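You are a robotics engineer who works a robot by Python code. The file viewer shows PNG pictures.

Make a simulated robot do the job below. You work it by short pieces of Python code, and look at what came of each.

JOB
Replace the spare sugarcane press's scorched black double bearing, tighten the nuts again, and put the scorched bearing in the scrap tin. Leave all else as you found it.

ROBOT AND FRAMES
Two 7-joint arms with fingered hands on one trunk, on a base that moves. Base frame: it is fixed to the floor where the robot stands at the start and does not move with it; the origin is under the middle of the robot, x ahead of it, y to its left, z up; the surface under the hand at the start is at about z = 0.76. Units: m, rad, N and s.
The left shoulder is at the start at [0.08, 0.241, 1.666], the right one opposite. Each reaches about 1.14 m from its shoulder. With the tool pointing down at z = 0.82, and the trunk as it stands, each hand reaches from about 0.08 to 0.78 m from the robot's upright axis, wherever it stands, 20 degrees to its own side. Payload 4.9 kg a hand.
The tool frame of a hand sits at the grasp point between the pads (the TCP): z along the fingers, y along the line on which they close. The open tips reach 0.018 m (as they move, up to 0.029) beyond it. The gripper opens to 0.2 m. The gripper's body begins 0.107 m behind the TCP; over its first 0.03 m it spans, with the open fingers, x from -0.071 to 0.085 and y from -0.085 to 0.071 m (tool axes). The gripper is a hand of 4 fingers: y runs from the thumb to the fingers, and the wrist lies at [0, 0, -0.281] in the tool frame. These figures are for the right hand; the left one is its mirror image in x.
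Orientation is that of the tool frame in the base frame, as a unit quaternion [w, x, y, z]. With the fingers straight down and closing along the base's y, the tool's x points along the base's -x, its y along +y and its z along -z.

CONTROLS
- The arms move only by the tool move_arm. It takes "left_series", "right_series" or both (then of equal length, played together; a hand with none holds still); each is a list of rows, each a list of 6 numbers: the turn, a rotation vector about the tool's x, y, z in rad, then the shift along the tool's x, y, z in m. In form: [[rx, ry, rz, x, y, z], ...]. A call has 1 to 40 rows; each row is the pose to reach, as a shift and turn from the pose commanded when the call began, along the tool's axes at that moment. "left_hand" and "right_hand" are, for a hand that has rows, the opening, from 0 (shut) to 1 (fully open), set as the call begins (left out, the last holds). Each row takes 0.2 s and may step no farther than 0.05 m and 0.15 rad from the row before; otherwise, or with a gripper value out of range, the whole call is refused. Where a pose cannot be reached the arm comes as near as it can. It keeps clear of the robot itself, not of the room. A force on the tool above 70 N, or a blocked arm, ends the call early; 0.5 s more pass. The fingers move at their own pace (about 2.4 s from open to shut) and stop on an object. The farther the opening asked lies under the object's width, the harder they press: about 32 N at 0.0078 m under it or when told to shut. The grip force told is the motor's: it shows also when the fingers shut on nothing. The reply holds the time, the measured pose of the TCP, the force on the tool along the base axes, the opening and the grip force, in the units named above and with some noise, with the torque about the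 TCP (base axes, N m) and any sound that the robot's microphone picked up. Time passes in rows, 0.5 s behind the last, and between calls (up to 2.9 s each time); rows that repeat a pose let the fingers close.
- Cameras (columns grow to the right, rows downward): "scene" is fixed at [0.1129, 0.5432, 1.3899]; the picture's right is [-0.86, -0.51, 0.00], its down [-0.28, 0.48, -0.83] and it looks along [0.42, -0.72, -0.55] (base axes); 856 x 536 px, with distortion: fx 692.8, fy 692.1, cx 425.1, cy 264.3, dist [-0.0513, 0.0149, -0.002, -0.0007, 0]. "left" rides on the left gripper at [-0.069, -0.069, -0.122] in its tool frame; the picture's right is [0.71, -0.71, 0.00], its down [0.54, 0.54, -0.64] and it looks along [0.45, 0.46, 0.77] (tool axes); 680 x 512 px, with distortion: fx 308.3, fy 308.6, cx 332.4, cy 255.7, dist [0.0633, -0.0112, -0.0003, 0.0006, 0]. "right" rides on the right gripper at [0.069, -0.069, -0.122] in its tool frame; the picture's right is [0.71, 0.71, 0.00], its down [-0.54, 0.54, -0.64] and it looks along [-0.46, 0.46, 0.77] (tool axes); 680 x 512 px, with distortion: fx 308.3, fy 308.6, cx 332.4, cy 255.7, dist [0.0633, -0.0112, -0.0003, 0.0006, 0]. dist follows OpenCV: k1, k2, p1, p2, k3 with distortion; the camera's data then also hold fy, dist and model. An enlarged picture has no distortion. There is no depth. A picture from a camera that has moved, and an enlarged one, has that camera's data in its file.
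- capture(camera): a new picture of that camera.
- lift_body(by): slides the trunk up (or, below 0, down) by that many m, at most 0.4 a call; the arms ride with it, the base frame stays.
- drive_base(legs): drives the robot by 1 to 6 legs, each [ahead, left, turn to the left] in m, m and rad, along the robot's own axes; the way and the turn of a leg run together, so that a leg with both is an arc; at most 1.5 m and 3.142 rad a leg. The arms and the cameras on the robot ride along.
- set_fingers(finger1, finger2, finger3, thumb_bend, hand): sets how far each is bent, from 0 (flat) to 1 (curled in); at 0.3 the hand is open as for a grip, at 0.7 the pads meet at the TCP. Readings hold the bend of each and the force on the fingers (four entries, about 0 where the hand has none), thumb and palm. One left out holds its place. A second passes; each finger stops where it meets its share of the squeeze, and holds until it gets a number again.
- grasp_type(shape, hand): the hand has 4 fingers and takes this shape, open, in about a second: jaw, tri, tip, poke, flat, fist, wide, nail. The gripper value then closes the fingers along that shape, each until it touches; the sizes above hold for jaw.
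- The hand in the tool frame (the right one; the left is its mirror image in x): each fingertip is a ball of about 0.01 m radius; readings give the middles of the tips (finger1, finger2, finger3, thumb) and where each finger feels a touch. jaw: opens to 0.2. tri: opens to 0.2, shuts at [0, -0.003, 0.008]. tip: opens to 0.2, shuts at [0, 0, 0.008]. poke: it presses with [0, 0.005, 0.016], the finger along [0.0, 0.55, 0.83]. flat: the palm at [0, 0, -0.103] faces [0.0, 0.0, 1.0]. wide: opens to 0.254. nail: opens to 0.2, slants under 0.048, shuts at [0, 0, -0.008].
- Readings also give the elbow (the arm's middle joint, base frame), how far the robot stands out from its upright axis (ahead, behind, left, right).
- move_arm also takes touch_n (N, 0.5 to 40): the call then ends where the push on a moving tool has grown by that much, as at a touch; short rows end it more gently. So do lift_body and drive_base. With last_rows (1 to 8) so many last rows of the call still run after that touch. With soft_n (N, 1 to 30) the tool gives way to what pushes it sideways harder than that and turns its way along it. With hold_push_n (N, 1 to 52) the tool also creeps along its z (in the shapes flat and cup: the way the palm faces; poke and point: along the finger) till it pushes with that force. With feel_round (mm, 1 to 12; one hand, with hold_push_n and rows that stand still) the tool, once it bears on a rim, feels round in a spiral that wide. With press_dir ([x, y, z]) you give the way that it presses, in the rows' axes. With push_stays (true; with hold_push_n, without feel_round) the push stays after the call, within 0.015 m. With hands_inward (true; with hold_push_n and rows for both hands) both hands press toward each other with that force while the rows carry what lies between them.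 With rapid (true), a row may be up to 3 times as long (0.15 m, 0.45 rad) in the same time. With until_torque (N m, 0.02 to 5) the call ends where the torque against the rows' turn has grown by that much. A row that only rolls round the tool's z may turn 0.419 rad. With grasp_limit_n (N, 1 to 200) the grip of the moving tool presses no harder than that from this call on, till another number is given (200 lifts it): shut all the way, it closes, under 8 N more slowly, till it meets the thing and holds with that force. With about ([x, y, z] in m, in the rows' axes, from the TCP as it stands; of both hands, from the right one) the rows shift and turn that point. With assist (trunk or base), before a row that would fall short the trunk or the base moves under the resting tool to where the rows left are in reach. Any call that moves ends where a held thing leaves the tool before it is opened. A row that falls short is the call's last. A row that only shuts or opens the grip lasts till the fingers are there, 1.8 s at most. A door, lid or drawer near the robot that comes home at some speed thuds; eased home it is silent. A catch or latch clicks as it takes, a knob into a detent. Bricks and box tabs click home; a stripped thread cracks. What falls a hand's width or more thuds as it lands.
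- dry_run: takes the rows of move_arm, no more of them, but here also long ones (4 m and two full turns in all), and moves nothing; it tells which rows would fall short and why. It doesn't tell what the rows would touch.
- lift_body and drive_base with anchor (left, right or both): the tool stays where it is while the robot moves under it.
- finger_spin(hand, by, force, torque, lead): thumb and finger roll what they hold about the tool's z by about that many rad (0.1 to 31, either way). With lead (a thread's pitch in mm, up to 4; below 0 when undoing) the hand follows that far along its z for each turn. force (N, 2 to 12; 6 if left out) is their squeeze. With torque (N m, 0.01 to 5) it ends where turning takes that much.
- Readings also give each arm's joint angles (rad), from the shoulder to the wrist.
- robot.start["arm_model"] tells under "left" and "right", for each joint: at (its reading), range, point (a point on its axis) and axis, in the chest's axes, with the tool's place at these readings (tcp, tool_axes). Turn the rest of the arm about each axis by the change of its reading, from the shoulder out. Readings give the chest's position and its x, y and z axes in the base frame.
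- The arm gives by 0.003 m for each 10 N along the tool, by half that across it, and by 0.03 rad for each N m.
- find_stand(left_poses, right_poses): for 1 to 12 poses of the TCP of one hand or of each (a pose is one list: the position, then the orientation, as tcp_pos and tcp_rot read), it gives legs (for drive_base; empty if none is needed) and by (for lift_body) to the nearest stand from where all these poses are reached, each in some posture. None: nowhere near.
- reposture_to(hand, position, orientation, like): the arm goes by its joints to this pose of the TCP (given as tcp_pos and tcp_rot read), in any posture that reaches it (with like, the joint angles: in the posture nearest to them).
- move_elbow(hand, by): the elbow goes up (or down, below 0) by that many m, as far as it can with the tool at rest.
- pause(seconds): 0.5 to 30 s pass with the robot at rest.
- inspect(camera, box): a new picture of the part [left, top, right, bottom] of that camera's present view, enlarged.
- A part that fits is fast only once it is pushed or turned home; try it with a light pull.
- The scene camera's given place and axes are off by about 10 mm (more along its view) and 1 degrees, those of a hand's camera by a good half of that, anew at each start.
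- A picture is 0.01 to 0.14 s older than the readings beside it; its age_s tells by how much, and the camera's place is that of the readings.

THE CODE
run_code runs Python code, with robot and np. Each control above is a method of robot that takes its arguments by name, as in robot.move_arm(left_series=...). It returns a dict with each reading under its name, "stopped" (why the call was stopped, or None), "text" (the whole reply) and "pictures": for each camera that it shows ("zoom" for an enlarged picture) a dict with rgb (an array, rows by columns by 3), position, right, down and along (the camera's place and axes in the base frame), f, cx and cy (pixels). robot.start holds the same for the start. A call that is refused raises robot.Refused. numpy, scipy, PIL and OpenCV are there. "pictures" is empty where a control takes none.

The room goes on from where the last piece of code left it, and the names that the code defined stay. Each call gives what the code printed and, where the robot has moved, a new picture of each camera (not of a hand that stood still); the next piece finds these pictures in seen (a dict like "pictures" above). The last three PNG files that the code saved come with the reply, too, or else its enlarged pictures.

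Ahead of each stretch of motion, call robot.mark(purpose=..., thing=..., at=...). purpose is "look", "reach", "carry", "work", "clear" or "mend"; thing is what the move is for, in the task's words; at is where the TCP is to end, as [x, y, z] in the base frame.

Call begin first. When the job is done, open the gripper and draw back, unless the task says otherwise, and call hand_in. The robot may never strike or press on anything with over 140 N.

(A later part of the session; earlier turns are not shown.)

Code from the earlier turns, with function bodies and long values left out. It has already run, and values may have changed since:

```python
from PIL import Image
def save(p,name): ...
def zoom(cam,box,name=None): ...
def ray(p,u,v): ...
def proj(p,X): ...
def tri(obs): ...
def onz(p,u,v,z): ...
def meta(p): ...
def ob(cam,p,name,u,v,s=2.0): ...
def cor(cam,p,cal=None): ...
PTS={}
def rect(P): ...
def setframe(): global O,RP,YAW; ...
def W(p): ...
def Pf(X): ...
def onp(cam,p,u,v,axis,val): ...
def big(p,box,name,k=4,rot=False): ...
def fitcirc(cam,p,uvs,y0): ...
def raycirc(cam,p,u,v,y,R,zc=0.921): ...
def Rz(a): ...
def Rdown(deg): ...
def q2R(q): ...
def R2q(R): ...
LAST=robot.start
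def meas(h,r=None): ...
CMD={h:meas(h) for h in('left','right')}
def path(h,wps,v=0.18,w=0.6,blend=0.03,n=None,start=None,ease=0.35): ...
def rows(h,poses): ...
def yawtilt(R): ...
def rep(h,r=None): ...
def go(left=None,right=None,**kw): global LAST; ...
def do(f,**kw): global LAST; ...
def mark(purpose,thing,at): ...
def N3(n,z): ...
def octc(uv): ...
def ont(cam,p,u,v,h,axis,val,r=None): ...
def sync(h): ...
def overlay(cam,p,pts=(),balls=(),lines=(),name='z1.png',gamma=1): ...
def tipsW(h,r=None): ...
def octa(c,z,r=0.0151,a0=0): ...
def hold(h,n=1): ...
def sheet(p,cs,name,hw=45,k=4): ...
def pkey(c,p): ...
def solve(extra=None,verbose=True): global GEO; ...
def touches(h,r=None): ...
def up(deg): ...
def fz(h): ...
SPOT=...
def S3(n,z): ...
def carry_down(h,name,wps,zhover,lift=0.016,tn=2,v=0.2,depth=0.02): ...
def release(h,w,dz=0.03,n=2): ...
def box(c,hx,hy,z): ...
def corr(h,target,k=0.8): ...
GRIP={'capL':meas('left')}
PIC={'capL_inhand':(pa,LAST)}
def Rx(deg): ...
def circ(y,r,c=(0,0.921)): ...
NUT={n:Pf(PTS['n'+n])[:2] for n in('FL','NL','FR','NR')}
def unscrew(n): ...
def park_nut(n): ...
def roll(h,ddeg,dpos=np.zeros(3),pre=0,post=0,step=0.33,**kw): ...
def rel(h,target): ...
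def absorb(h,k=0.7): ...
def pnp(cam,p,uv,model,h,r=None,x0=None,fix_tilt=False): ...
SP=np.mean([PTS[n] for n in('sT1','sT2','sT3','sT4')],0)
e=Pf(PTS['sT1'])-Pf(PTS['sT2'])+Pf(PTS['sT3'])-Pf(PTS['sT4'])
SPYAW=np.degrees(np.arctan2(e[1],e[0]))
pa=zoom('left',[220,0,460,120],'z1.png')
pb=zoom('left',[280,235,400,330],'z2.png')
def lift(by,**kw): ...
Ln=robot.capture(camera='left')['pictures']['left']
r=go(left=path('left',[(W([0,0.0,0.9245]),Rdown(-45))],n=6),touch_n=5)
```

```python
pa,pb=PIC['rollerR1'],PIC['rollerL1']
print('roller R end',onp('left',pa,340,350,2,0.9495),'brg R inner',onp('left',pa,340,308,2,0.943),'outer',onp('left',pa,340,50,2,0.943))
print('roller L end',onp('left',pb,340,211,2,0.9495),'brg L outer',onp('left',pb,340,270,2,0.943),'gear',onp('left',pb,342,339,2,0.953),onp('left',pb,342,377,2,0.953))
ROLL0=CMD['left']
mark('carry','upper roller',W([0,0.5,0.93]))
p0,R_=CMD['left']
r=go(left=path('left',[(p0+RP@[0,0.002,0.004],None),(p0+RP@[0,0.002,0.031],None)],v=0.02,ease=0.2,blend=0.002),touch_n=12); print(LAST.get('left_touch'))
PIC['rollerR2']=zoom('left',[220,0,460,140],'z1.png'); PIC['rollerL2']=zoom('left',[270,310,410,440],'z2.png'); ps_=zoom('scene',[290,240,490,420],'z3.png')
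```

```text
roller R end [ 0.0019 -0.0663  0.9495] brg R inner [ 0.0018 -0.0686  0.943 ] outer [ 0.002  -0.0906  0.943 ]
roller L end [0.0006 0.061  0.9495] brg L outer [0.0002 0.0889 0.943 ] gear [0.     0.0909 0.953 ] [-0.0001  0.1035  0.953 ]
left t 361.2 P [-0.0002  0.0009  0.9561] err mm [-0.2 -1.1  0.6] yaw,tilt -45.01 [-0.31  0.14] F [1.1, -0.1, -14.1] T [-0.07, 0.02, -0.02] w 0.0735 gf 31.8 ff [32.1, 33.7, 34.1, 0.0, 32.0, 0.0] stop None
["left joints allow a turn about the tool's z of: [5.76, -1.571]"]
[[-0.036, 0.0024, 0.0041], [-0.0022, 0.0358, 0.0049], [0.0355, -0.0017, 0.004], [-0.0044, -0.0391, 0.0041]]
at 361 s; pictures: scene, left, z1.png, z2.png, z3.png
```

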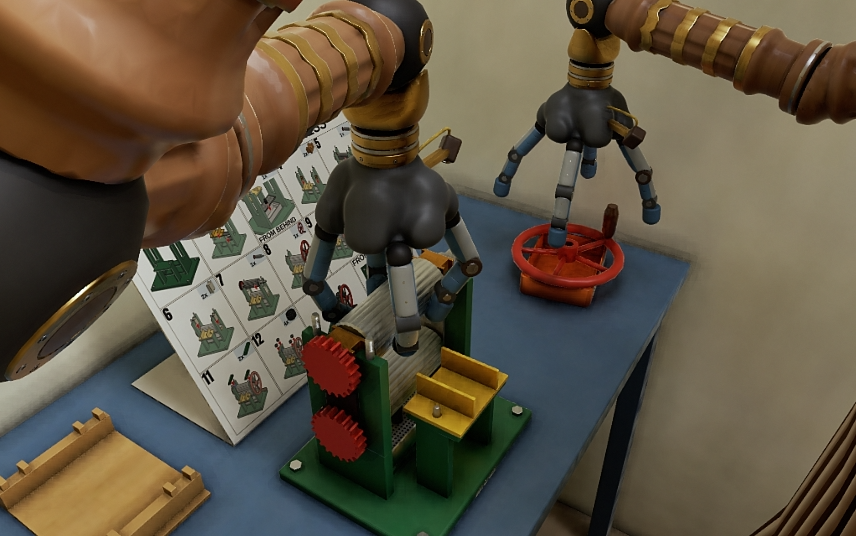

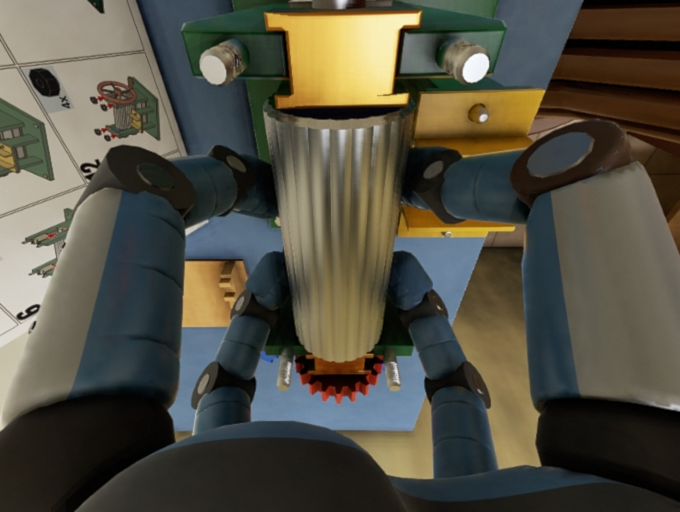

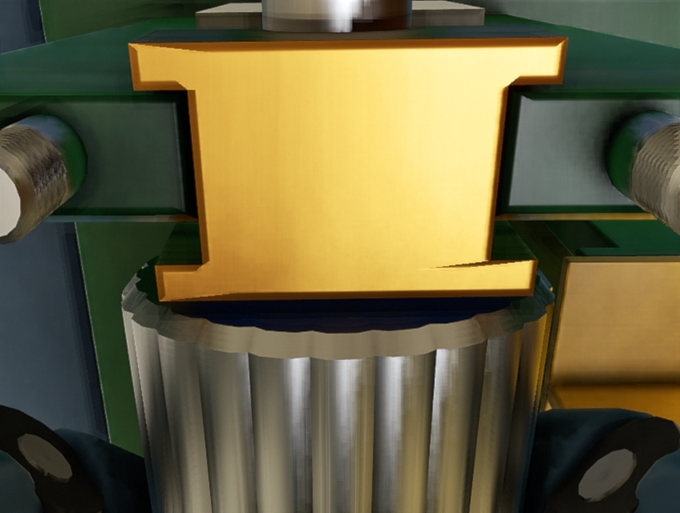

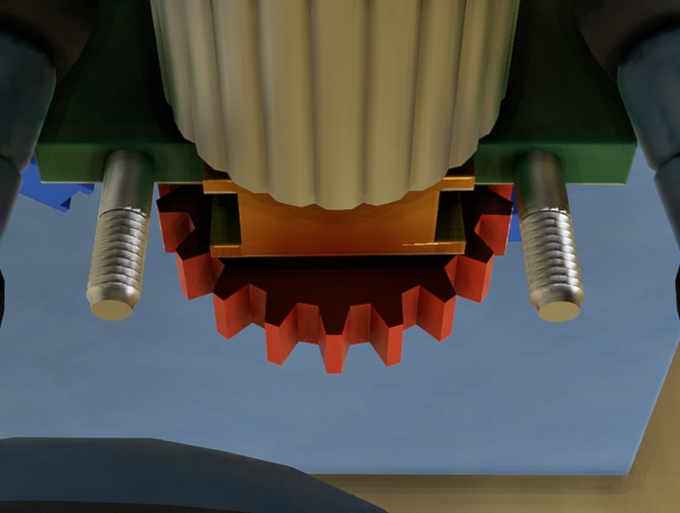

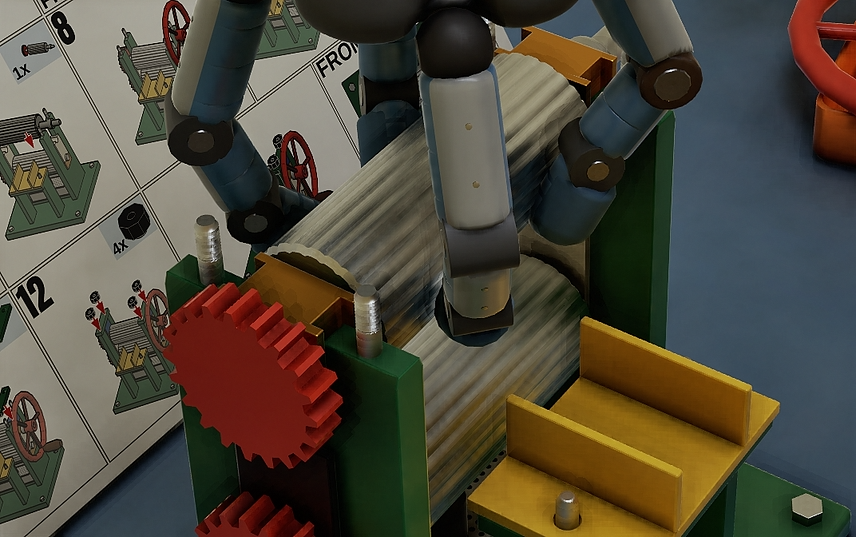

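```python
ROLL_GUIDED=(CMD['left'],meas('left'))
p0,R_=CMD['left']
r=go(left=path('left',[(p0+[0,0,0.021],None)],v=0.02,ease=0.2),touch_n=10)
ROLL_FREE=(CMD['left'],meas('left'))
PIC['rollerR3']=zoom('left',[220,0,460,140],'z1.png'); PIC['rollerL3']=zoom('left',[270,310,410,440])
do('pause',seconds=4); rep('left')
PIC['rollerR4']=zoom('left',[220,0,460,140],'z2.png'); PIC['rollerL4']=zoom('left',[270,310,410,440])
Image.fromarray(np.hstack([PIC['rollerL3']['rgb'],PIC['rollerL4']['rgb']])).save('z3.png')
```

```text
left t 363.4 P [-0.0006  0.0008  0.9758] err mm [-0.6 -1.2 -0.7] yaw,tilt -45.01 [-0.26 -0.01] F [0.4, -0.3, -14.0] T [-0.05, 0.0, -0.04] w 0.0735 gf 32.2 ff [33.3, 33.7, 34.4, 0.0, 32.7, 0.0] stop None
["left joints allow a turn about the tool's z of: [5.76, -1.571]"]
left t 367.4 P [0.0008 0.0023 0.9761] err mm [ 0.9  0.3 -0.4] yaw,tilt -45.01 [-0.21  0.09] F [-0.5, 0.0, -15.2] T [-0.07, 0.0, 0.01] w 0.0735 gf 32.1 ff [33.3, 33.7, 34.3, 0.0, 32.8, 0.1] stop None
at 367 s; pictures: scene, left, z1.png, z2.png, z3.png
```

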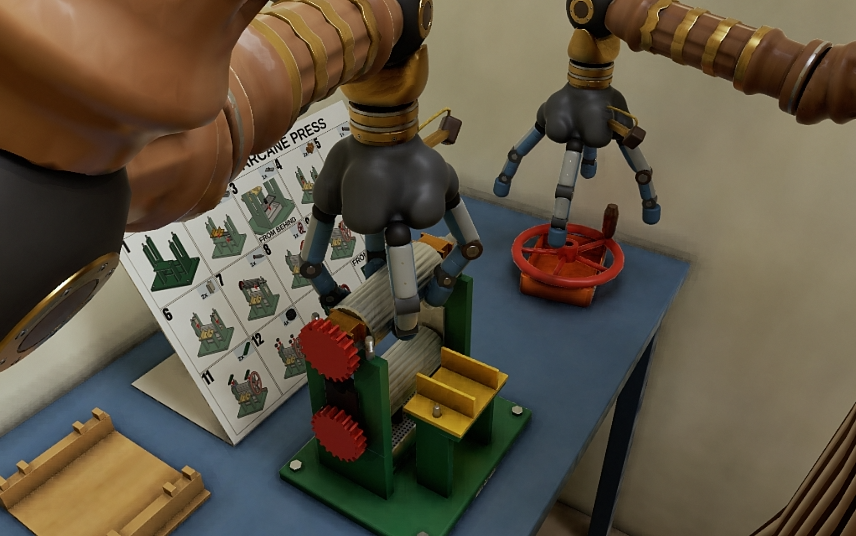

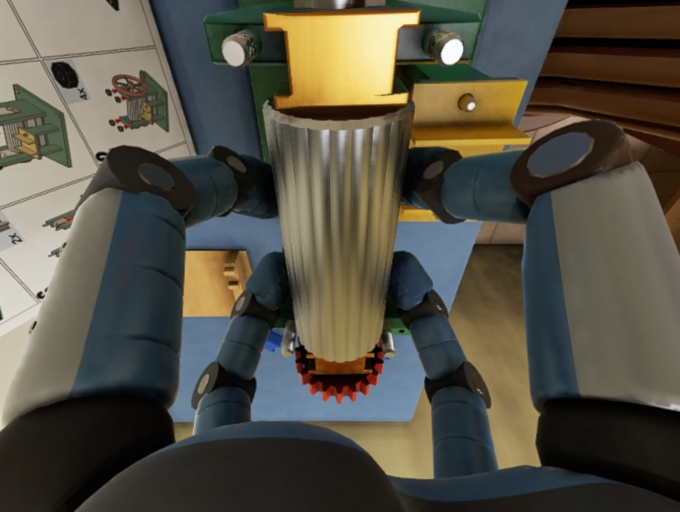

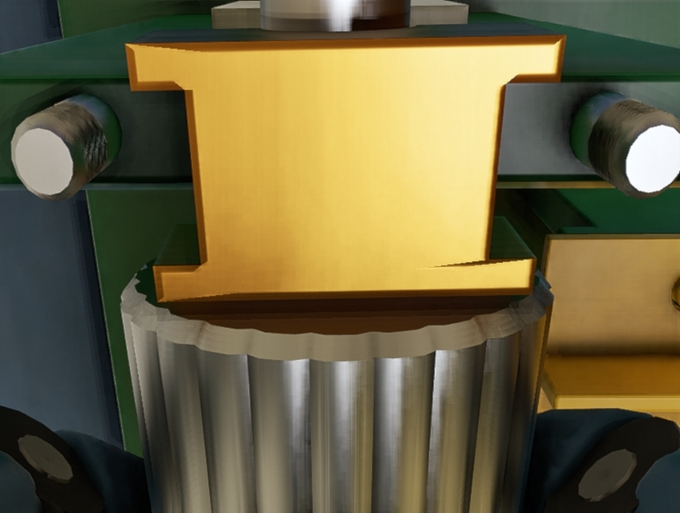

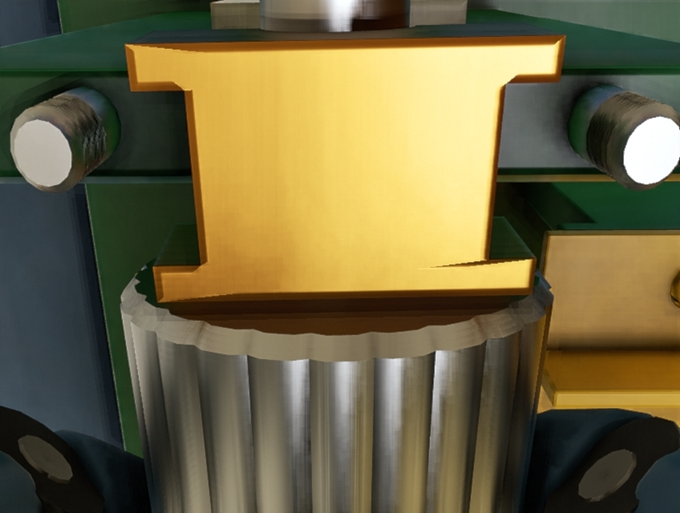

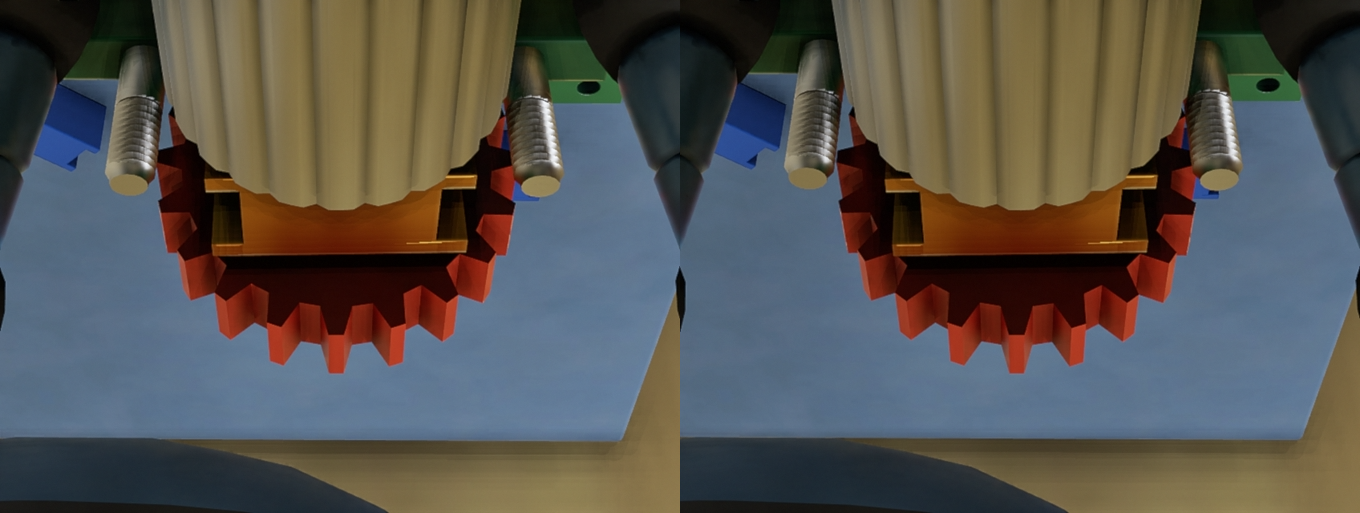

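```python
p0,R_=CMD['left']
ps=path('left',[(np.r_[p0[:2],1.052],None),(W([0,0.27,1.052]),None),(W([0,0.47,0.96]),None)],v=0.10,blend=0.03,ease=0.6)
print(len(ps),robot.dry_run(left_series=rows('left',ps))['text'])
r=go(left=ps); print(LAST['left_elbow'],LAST.get('left_touch'))
def riders(name='z1.png'):
    a=zoom('left',[220,0,460,140]); b=zoom('left',[270,310,410,440])
    Image.fromarray(np.hstack([a['rgb'],b['rgb']])).save(name); return a,b
riders()
```

```text
34 every row is in reach
left fingertips at the last pose, as now bent (base frame): [[0.484, 0.529, 0.956], [0.485, 0.576, 0.955], [0.421, 0.578, 0.955], [0.42, 0.524, 0.955]]
left t 375.4 P [0.0001 0.4702 0.9618] err mm [0.1 0.2 1.8] yaw,tilt -45.01 [-0.15 -0.06] F [-0.4, 0.0, -15.7] T [-0.07, 0.01, 0.01] w 0.0731 gf 31.9 ff [33.5, 33.7, 34.4, 0.1, 32.6, 0.1] stop None
["left joints allow a turn about the tool's z of: [4.363, -2.269]"]
[0.1114, 0.6631, 1.4627] [[-0.0361, 0.0027, 0.0039], [-0.0013, 0.036, 0.0033], [0.0345, -0.002, 0.0041], [-0.0039, -0.039, 0.0044]]
at 375 s; pictures: scene, left, z1.png
```

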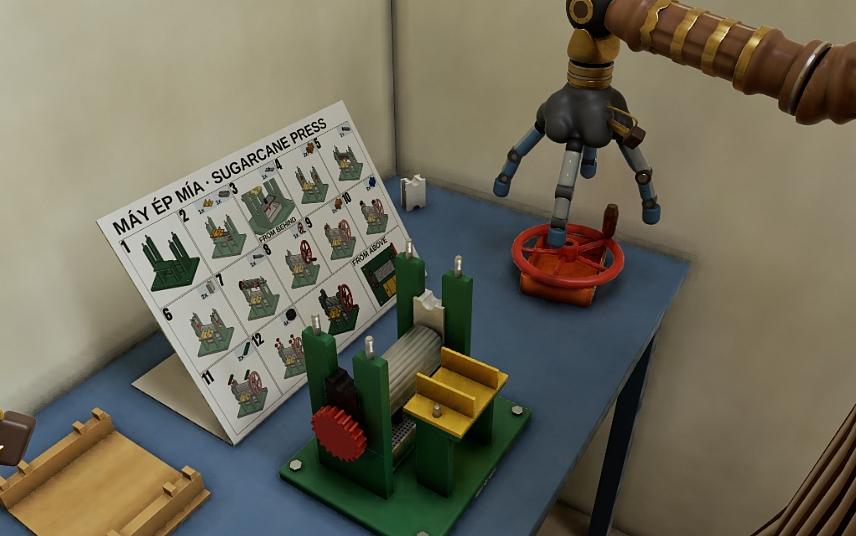

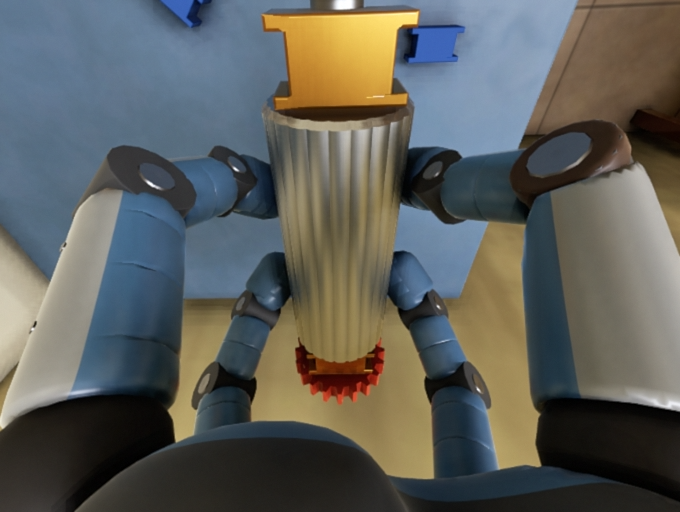

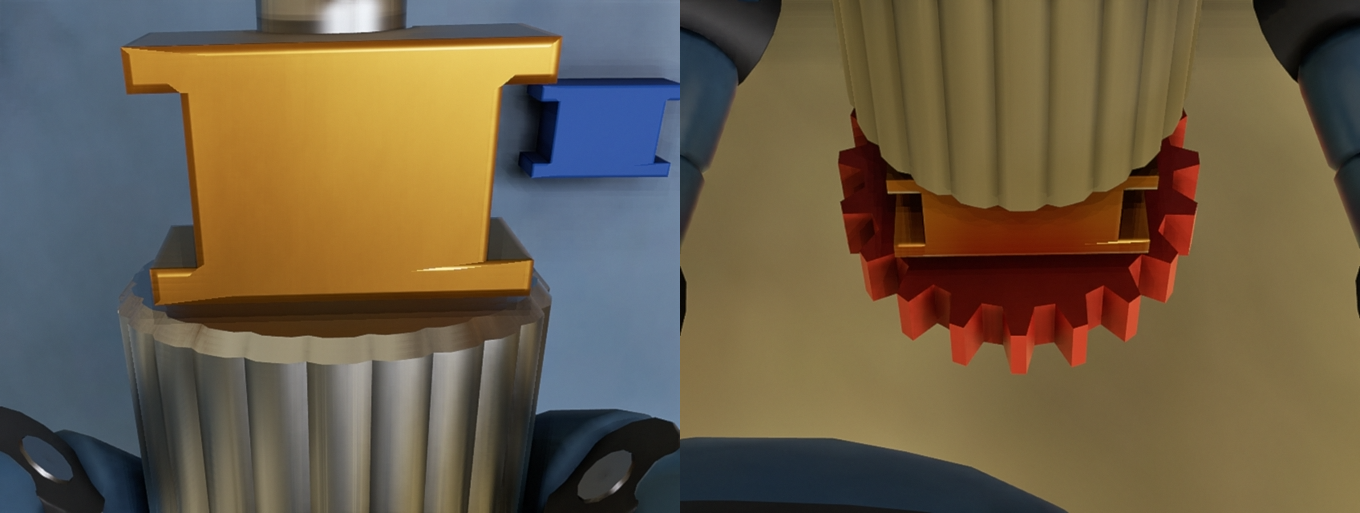

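```python
absorb('right',0.6)
mark('reach','scorched bearing',W([0,0.0785,0.916]))
go(right=path('right',[(W([-0.025,-0.41,0.98]),None),(W([-0.01,-0.22,1.03]),Rdown(-25))],v=0.22,w=0.65,blend=0.05)); print(LAST['right_elbow'],LAST['right_joint angles'])
do('grasp_type',shape='tip',hand='right')
go(right=path('right',[(W([0,0.0785,1.035]),Rdown(0)),(W([0,0.0785,0.99]),Rdown(0))],v=0.2,blend=0.02),right_hand=0.18); print(LAST['right_elbow'],LAST['right_joint angles'],LAST['right_fingertips'])
pa=zoom('right',[210,100,460,330])
overlay('right',pa,[N3('FL',0.9895),N3('NL',0.9895)],[],[box([0,0.0785],0.02,0.011,0.9207)],'z1.png',0.5)
ps_=zoom('scene',[270,260,430,460]); overlay('scene',ps_,[],[(t,0.0105) for t in tipsW('right')],[box([0,0.0785],0.02,0.011,0.9207)],'z2.png',0.6)
```

```text
right t 378.6 P [-0.0107 -0.2198  1.0295] err mm [-0.7  0.2 -0.5] yaw,tilt -24.8 [-0. -0.] F [0.3, 0.2, -0.3] T [-0.01, -0.02, 0.05] w 0.1997 gf 0.1 ff [0.1, 0.1, 0.0, 0.1, 0.0, 0.0] stop None
["right joints allow a turn about the tool's z of: [4.887, -2.094]"]
[0.0191, -0.2013, 1.1735] [0.29, -0.234, -0.506, 2.218, -0.122, -2.005, -0.941]
right t 383.3 P [-0.0015  0.0783  0.9888] err mm [-1.5 -0.1 -1.2] yaw,tilt -0.0 [0.   0.11] F [0.5, -0.5, 0.4] T [0.04, -0.04, 0.0] w 0.0374 gf 0.1 ff [0.0, 0.0, 0.1, 0.0, 0.0, 0.1] stop None
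["right joints allow a turn about the tool's z of: [4.538, -2.094]"]
[0.0717, -0.0461, 1.2095] [1.33, -0.415, -1.883, 1.698, -0.407, -1.808, -1.047] [[0.1444, 0.0007, -0.0123], [0.0001, 0.0265, 0.0079], [-0.1442, 0.0005, -0.0125], [-0.0001, -0.0286, 0.0085]]
at 383 s; pictures: scene, right, z1.png, z2.png
```

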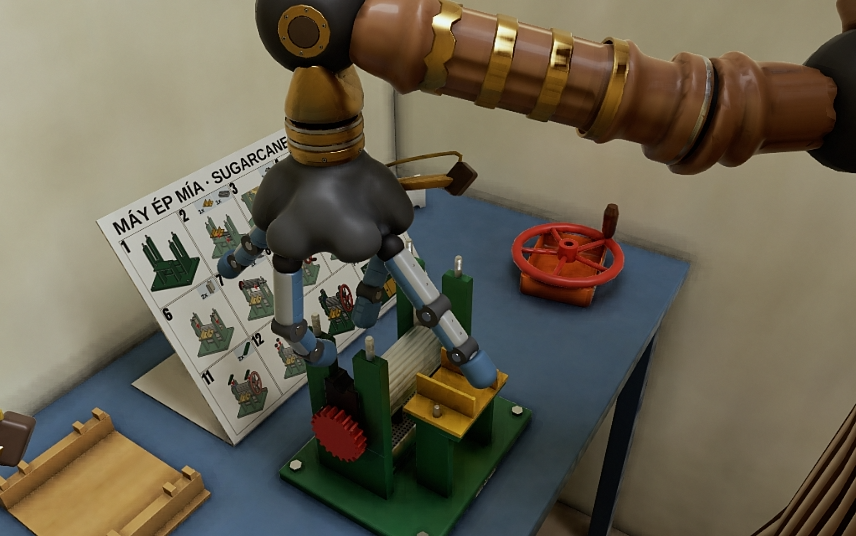

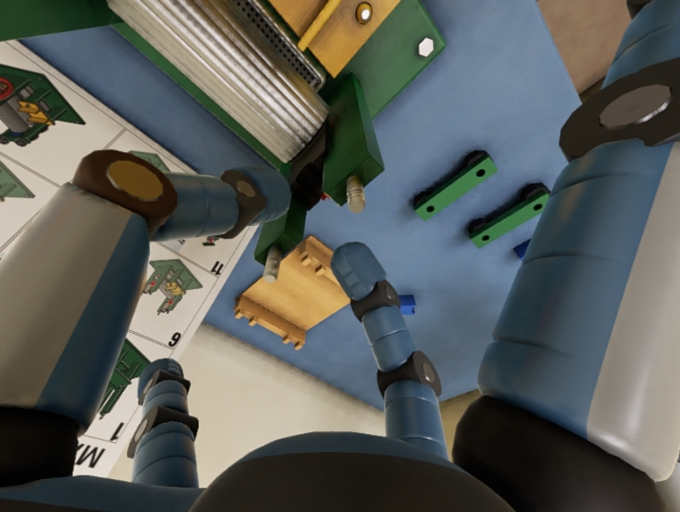

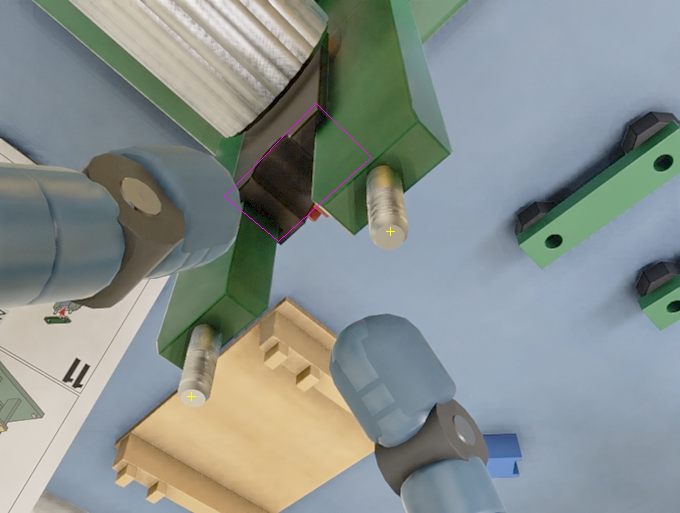

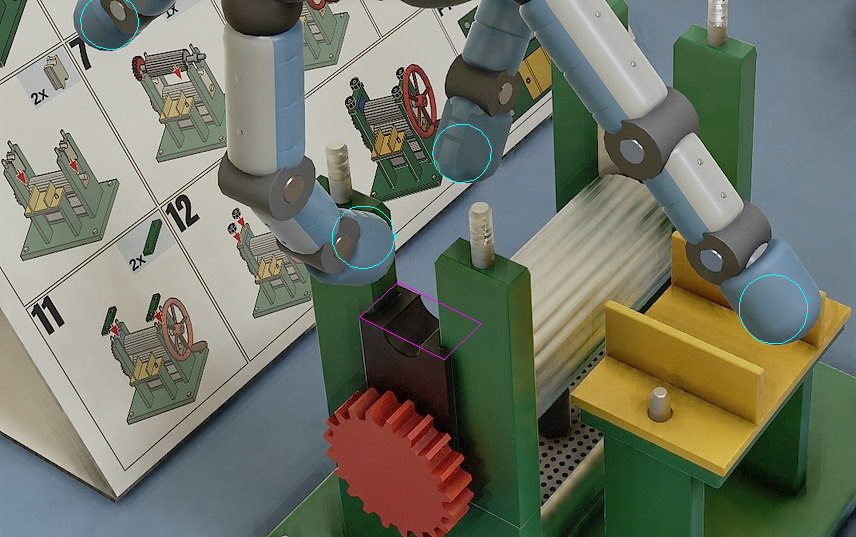

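```python
for a in [(pa,'stNL',389,236),(pa,'stFL',192,397)]: ob('right',*a)
absorb('right',0.6)
go(right=path('right',[(W([0,0.0785,0.930]),Rdown(0))],v=0.1),right_hand=0.155); absorb('right',0.5)
p0,R_=CMD['right']; tg=W([0,0.0785,0.915])
r=go(right=[(p0+(tg-p0)*k,R_) for k in (0.35,0.7,1,1)],touch_n=2.5); print(LAST.get('right_touch'))
if not r['stopped']:
    go(right=hold('right',3),right_hand=0.0,grasp_limit_n=10); print(LAST.get('right_touch'),LAST['right_fingertips'])
    GRIP['black']=meas('right')
pa=zoom('right',[210,130,430,330]); overlay('right',pa,name='z1.png',gamma=0.5); PIC['black_seated']=(pa,LAST)
ps_=zoom('scene',[270,310,420,460]); overlay('scene',ps_,[],[(t,0.0105) for t in tipsW('right')],[],'z2.png',0.6)
```

```text
right t 385.0 P [-0.0011  0.0772  0.9302] err mm [-1.2 -1.2  0.2] yaw,tilt -0.0 [0.01 0.23] F [-0.2, -0.3, -0.2] T [0.01, -0.01, 0.04] w 0.0314 gf 0.0 ff [0.0, 0.0, 0.1, 0.0, 0.0, 0.0] stop None
["right joints allow a turn about the tool's z of: [4.538, -2.094]"]
right t 386.3 P [-0.0006  0.0787  0.9147] err mm [-0.6  0.2 -0.3] yaw,tilt -0.0 [0.   0.11] F [0.0, -0.1, 0.9] T [0.0, 0.02, 0.0] w 0.0314 gf 0.0 ff [0.0, 0.1, 0.0, 0.0, 0.0, 0.0] stop None
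["right joints allow a turn about the tool's z of: [4.538, -2.094]"]
None
right t 387.8 P [-0.0006  0.0786  0.9146] err mm [-0.6  0.1 -0.4] yaw,tilt -0.0 [0.01 0.23] F [-0.3, -0.8, 0.3] T [-0.02, -0.01, 0.0] w 0.0192 gf 10.2 ff [0.0, 8.0, 0.0, 0.0, 8.5, 0.1] stop None
["right joints allow a turn about the tool's z of: [4.538, -2.094]"]
[None, [0.0, 0.0118, 0.007], None, [0.0, -0.0097, 0.0082]] [[0.1305, -0.0003, -0.0007], [-0.0001, 0.0195, 0.0071], [-0.1307, 0.0, -0.0025], [-0.0004, -0.0181, 0.0069]]
at 388 s; pictures: scene, right, z1.png, z2.png
```

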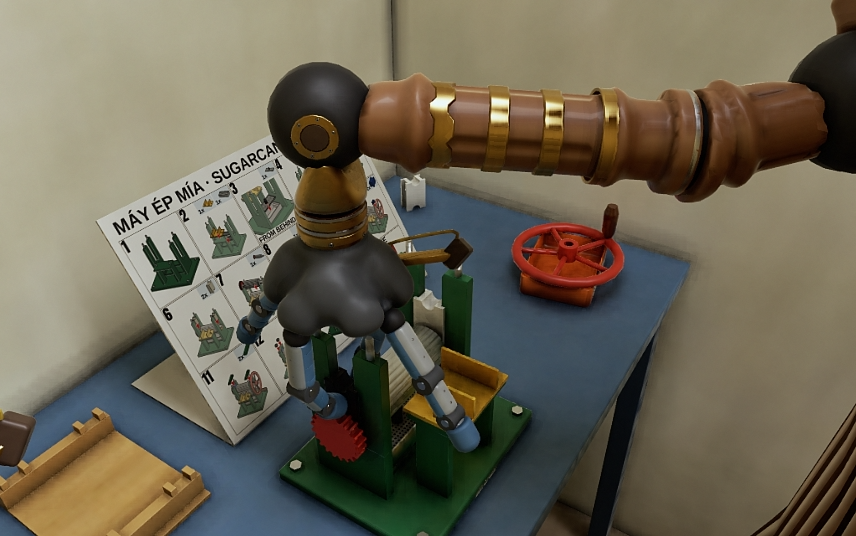

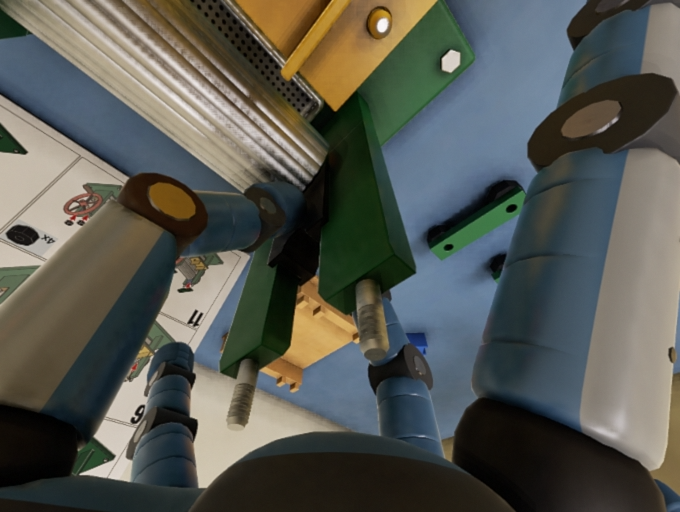

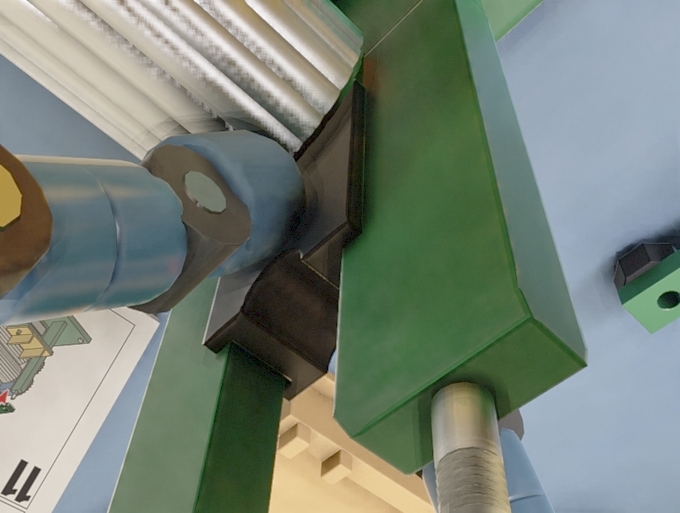

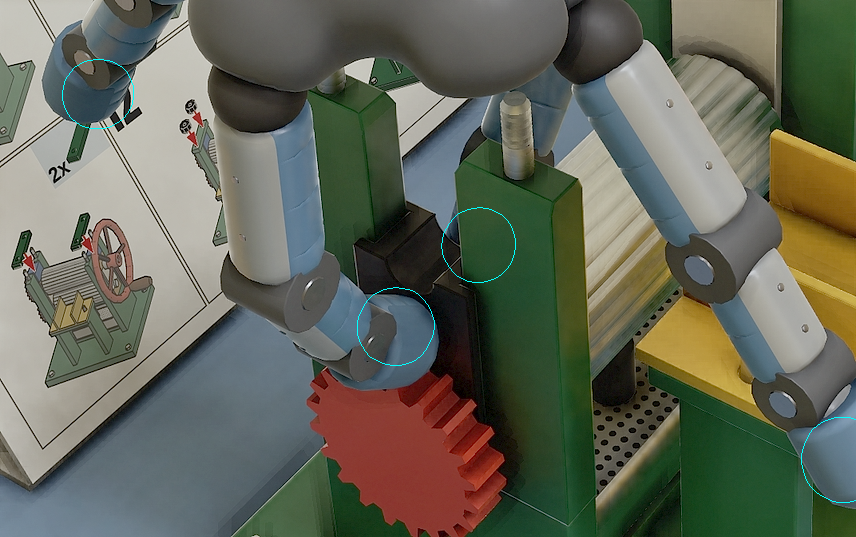

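```python
SPOT['black']=np.array([-0.13,-0.235])
mark('carry','scorched bearing',S3('black',0.812))
p0,R_=CMD['right']
r=go(right=path('right',[(p0+[0,0,0.107],None)],v=0.025,ease=0.2),touch_n=7); print(LAST.get('right_touch'))
pa=zoom('right',[210,100,460,330]); overlay('right',pa,name='z1.png',gamma=0.5); PIC['black_out']=(pa,LAST)
ps_=zoom('scene',[270,250,420,400]); overlay('scene',ps_,name='z2.png',gamma=0.6); PIC['black_out_s']=ps_
riders('z3.png')
```

```text
right t 393.1 P [-0.0006  0.0796  1.0209] err mm [-0.6  1.2 -1.1] yaw,tilt -0.0 [0.   0.11] F [1.1, 0.7, 0.4] T [-0.01, 0.03, -0.02] w 0.0195 gf 9.7 ff [0.0, 8.5, 0.0, 0.0, 8.6, 0.0] stop None
["right joints allow a turn about the tool's z of: [4.538, -2.094]"]
[None, [-0.0003, 0.0126, 0.0061], None, [-0.0002, -0.0098, 0.008]]
at 393 s; pictures: scene, right, z1.png, z2.png, z3.png
```

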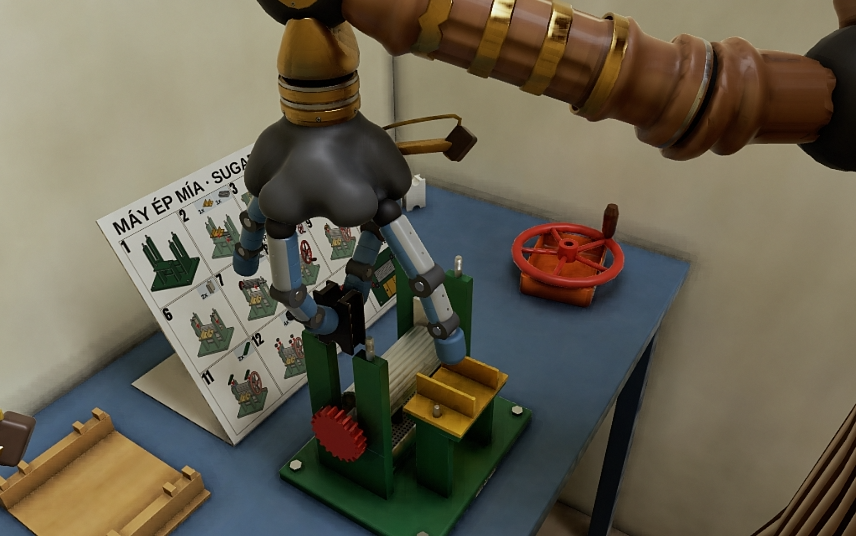

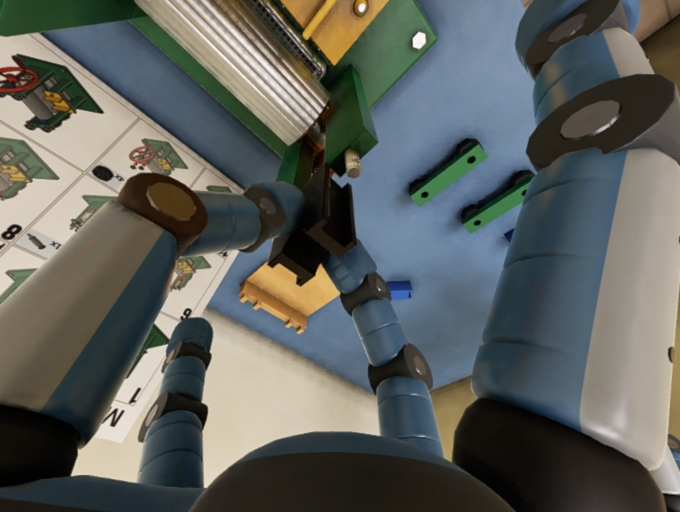

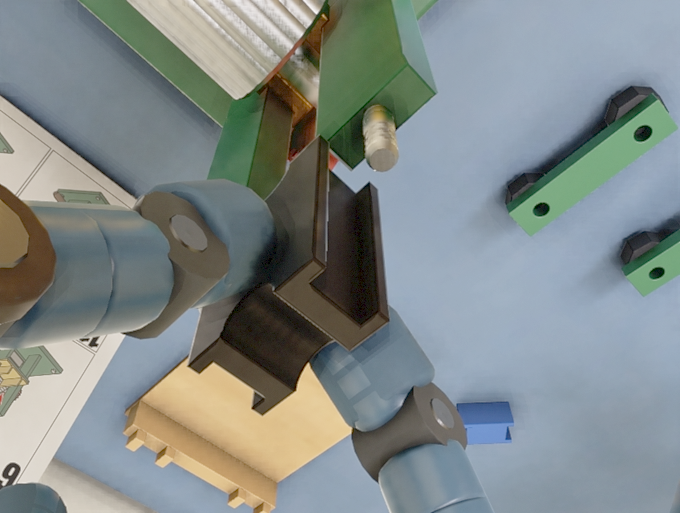

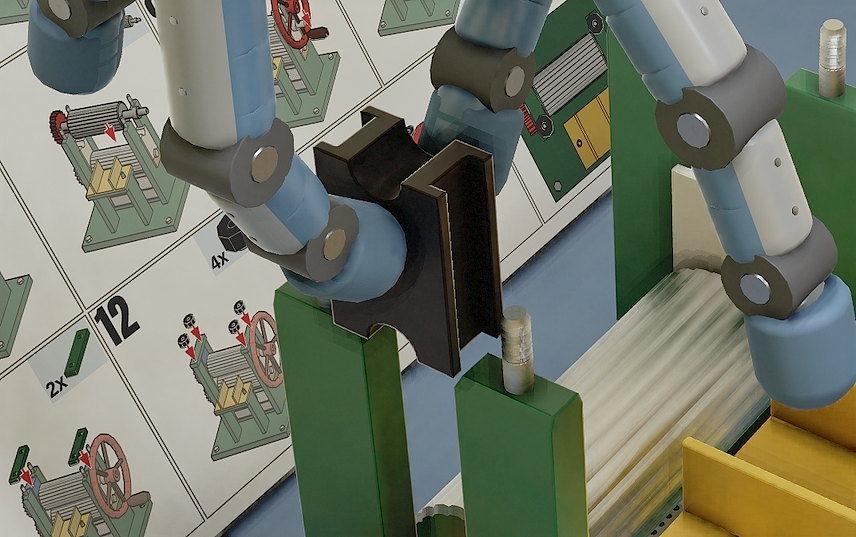

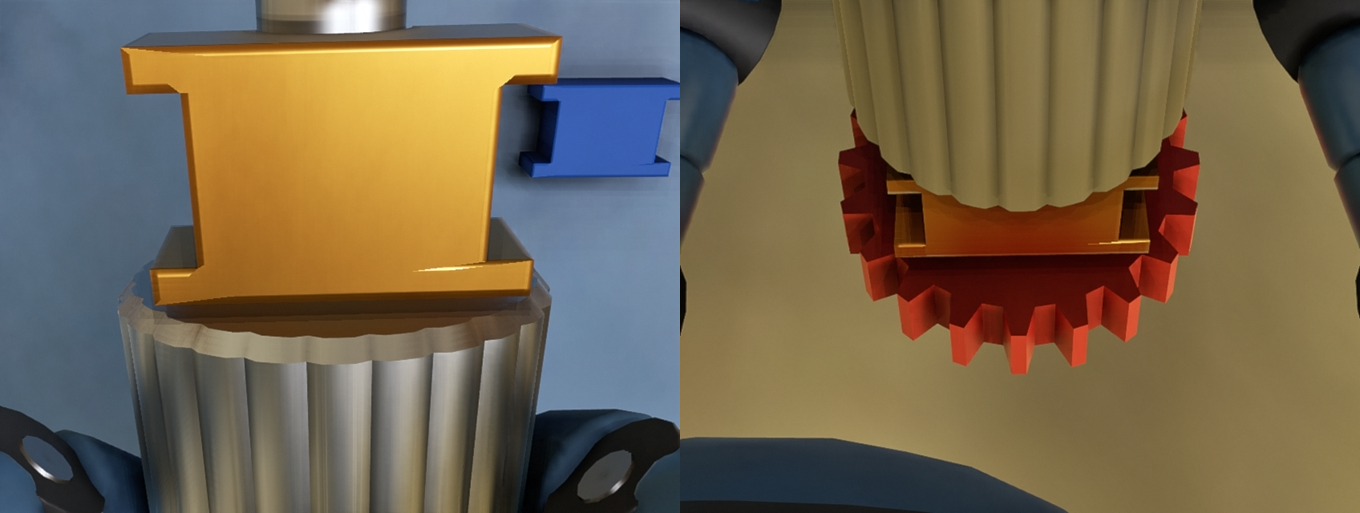

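```python
p0,R_=CMD['right']
wps=[(np.r_[p0[:2],1.06],None),(W([-0.09,-0.17,1.06]),None),(S3('black',0.96),None),(S3('black',0.819),Rdown(0))]
print(robot.dry_run(right_series=rows('right',path('right',wps,v=0.17,blend=0.05)))['text'])
r=carry_down('right','black',wps,0,lift=0,v=0.17); print(LAST['right_elbow'],LAST['right_joint angles'],LAST.get('right_touch'))
pa=zoom('right',[210,100,460,330]); overlay('right',pa,name='z1.png',gamma=0.5)
```

```text
right hand would fall short: row 7, 8, 9, 10, 11, 12, 13, 14, 15, 16, 17, 18, 19, 20 (row 7: the arm would meet the robot's body; short by 0.027 m and 0.0 rad; another posture of the arm reaches the last pose; with assist the robot looks for a place from which the rows are in reach)
right fingertips at the last pose, as now bent (base frame): [[0.176, -0.14, 0.813], [0.292, -0.126, 0.812], [0.407, -0.149, 0.812], [0.29, -0.163, 0.811]]
right t 395.0 P [-0.0395 -0.0295  1.0595] err mm [ 99.8 201.2 240.5] yaw,tilt -0.0 [-0. -0.] F [0.6, 0.1, -0.4] T [-0.03, 0.0, -0.03] w 0.0195 gf 10.3 ff [0.0, 8.5, 0.0, 0.0, 8.4, 0.0] stop None
["right hand out of reach, approached as far as the arm can: row 7 (row 7: the arm would meet the robot's body; short by 0.028 m and 0.0 rad)", "right joints allow a turn about the tool's z of: [0.0, -1.745]"]
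right t 397.5 P [-0.0397 -0.0296  1.0404] err mm [ 99.6 201.1 241.4] yaw,tilt -0.0 [0.01 0.23] F [0.3, 0.5, 0.0] T [-0.01, 0.01, -0.04] w 0.0195 gf 10.2 ff [0.1, 8.3, 0.1, 0.0, 8.4, 0.0] stop None
["right joints allow a turn about the tool's z of: [0.0, -1.92]"]
[0.0203, -0.0982, 1.1937] [0.915, -0.356, -1.429, 2.058, -0.386, -1.974, -1.18] [None, [0.0004, 0.0118, 0.0062], None, [0.0003, -0.0109, 0.0077]]
at 398 s; pictures: scene, right, z1.png
```

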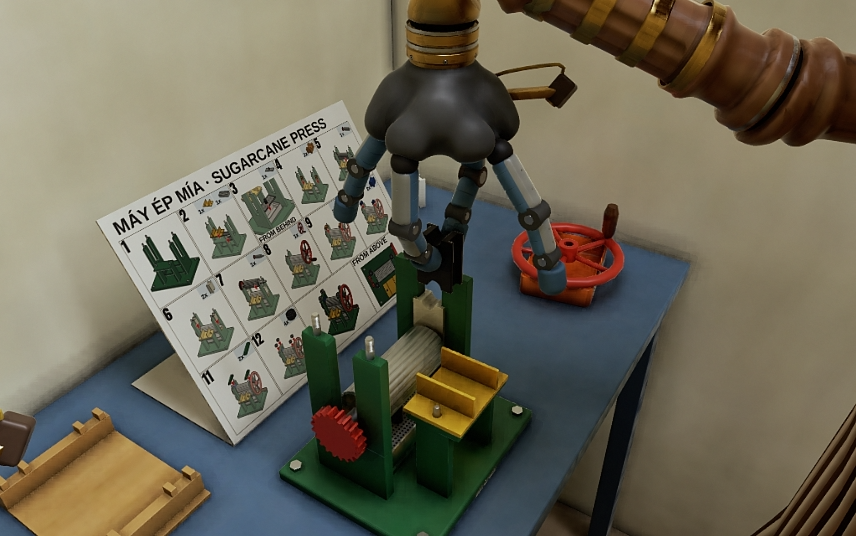

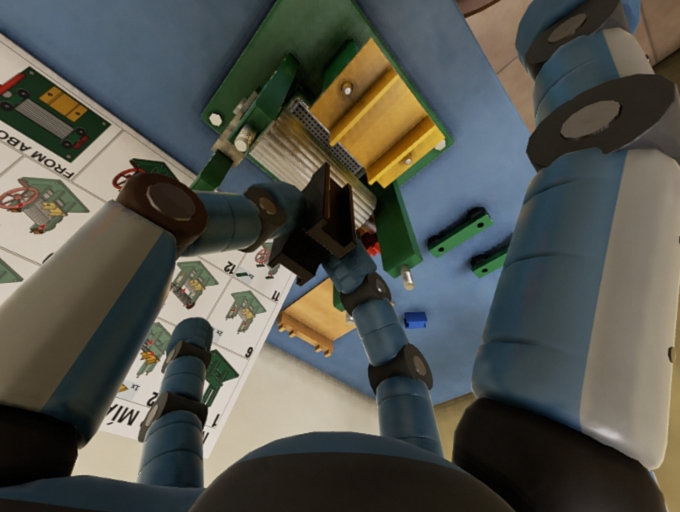

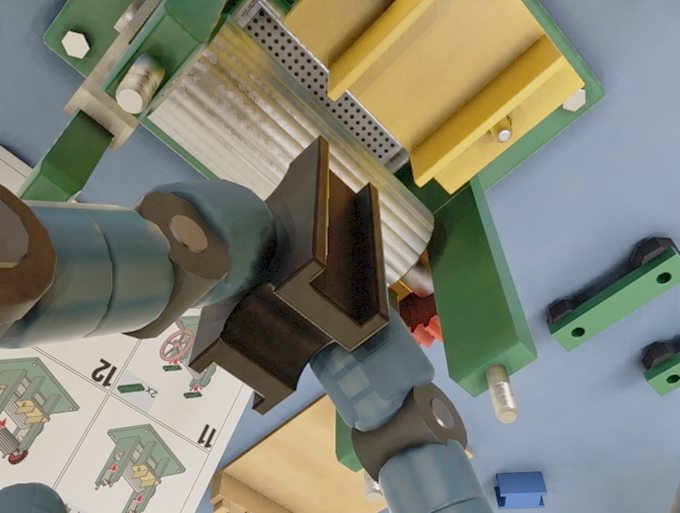

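```python
_go=go
def go(left=None,right=None,check=True,**kw):
    if check:
        d={h+'_series':rows(h,p) for h,p in(('left',left),('right',right)) if p is not None}
        if len(d)==2:
            n=max(map(len,d.values())); d={k:v+[v[-1]]*(n-len(v)) for k,v in d.items()}
        t=robot.dry_run(**d)['text']
        if 'every row is in reach' not in t: raise RuntimeError(t)
    r=_go(left,right,**kw)
    if 'out of reach' in r['text']:
        for h,p in(('left',left),('right',right)):
            if p is not None: CMD[h]=(meas(h)[0],meas(h)[1])
        raise RuntimeError('fell short')
    return r
CMD['right']=(meas('right')[0],Rdown(0))
for px,sp in [(0.0,(-0.13,-0.235)),(0.04,(-0.13,-0.235)),(0.04,(-0.10,-0.245)),(0.05,(0.105,-0.225))]:
    ya=0 if sp[0]<0 else -90
    wps=[(W([px*0.5-0.02,-0.035,1.06]),None),(W([px,-0.15,1.06]),None),(W([px,-0.24,0.98]),Rdown(ya)),(W([*sp,0.88]),None),(W([*sp,0.819]),Rdown(ya))]
    print(px,sp,robot.dry_run(right_series=rows('right',path('right',wps,v=0.17,blend=0.05)))['text'])
```

```text
0.0 (-0.13, -0.235) right hand would fall short: row 11 (row 11: the arm would meet the robot's body; short by 0.032 m and 0.0 rad; another posture of the arm reaches the last pose; with assist the robot looks for a place from which the rows are in reach)
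right fingertips at the last pose, as now bent (base frame): [[0.176, -0.141, 0.812], [0.292, -0.127, 0.811], [0.407, -0.151, 0.811], [0.29, -0.164, 0.81]]
0.04 (-0.13, -0.235) right hand would fall short: row 13 (row 13: the arm would meet the robot's body; short by 0.021 m and 0.0 rad; another posture of the arm reaches the last pose; with assist the robot looks for a place from which the rows are in reach)
right fingertips at the last pose, as now bent (base frame): [[0.176, -0.141, 0.812], [0.292, -0.127, 0.811], [0.407, -0.151, 0.811], [0.29, -0.164, 0.81]]
0.04 (-0.1, -0.245) right hand would fall short: row 13 (row 13: the arm would meet the robot's body; short by 0.011 m and 0.0 rad; another posture of the arm reaches the last pose; with assist the robot looks for a place from which the rows are in reach)
right fingertips at the last pose, as now bent (base frame): [[0.206, -0.152, 0.812], [0.322, -0.138, 0.811], [0.437, -0.162, 0.811], [0.32, -0.175, 0.81]]
0.05 (0.105, -0.225) every row is in reach
right fingertips at the last pose, as now bent (base frame): [[0.531, -0.031, 0.812], [0.545, -0.147, 0.811], [0.522, -0.262, 0.811], [0.508, -0.145, 0.81]]
at 398 s; pictures: scene
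```

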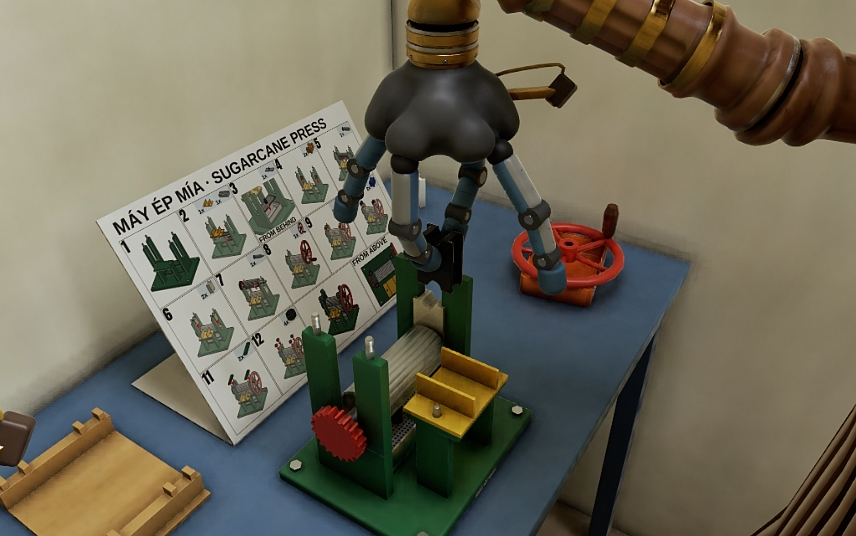

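```python
SPOT['black']=np.array([0.098,-0.228]); sp=SPOT['black']
mark('carry','scorched bearing',S3('black',0.812))
wps=[(W([0.0,-0.035,1.06]),None),(W([0.05,-0.16,1.06]),None),(W([0.07,-0.23,0.98]),Rdown(-90)),(W([*sp,0.88]),None),(W([*sp,0.819]),Rdown(-90))]
r=carry_down('right','black',wps,0,lift=0,v=0.17); print(LAST['right_elbow'],LAST['right_joint angles'],LAST.get('right_touch'))
pa=zoom('right',[210,100,460,330]); overlay('right',pa,name='z1.png',gamma=0.5)
```

```text
right t 402.6 P [ 0.0997 -0.2283  0.817 ] err mm [ 1.7 -0.3 -2. ] yaw,tilt -89.64 [-0.08 -0.08] F [-0.8, 0.4, -0.9] T [-0.01, 0.0, -0.01] w 0.0195 gf 9.9 ff [0.0, 8.0, 0.1, 0.1, 8.0, 0.0] stop None
["right joints allow a turn about the tool's z of: [3.491, -3.142]"]
right t 404.4 P [ 0.098  -0.229   0.8089] err mm [0. 0. 0.] yaw,tilt -89.64 [-0.08 -0.08] F [-0.2, 0.5, 0.5] T [-0.08, 0.01, 0.0] w 0.0195 gf 9.7 ff [0.0, 9.0, 0.1, 0.1, 9.0, 0.1] stop stopped in row 7 (right hand): the force on the tool changed by as much as was asked; the commanded pose now lies on the row's line, as far along as the tool got
["right joints allow a turn about the tool's z of: [3.491, -4.538]", "stopped in row 7 (right hand): the force on the tool changed by as much as was asked; the commanded pose now lies on the row's line, as far along as the tool got"]
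[0.1418, -0.0293, 1.2239] [1.676, -0.539, -1.22, 1.497, -0.517, -1.326, -0.333] [None, [0.0006, 0.0116, 0.0074], None, [0.0001, -0.0099, 0.0075]]
at 404 s; pictures: scene, right, z1.png
```

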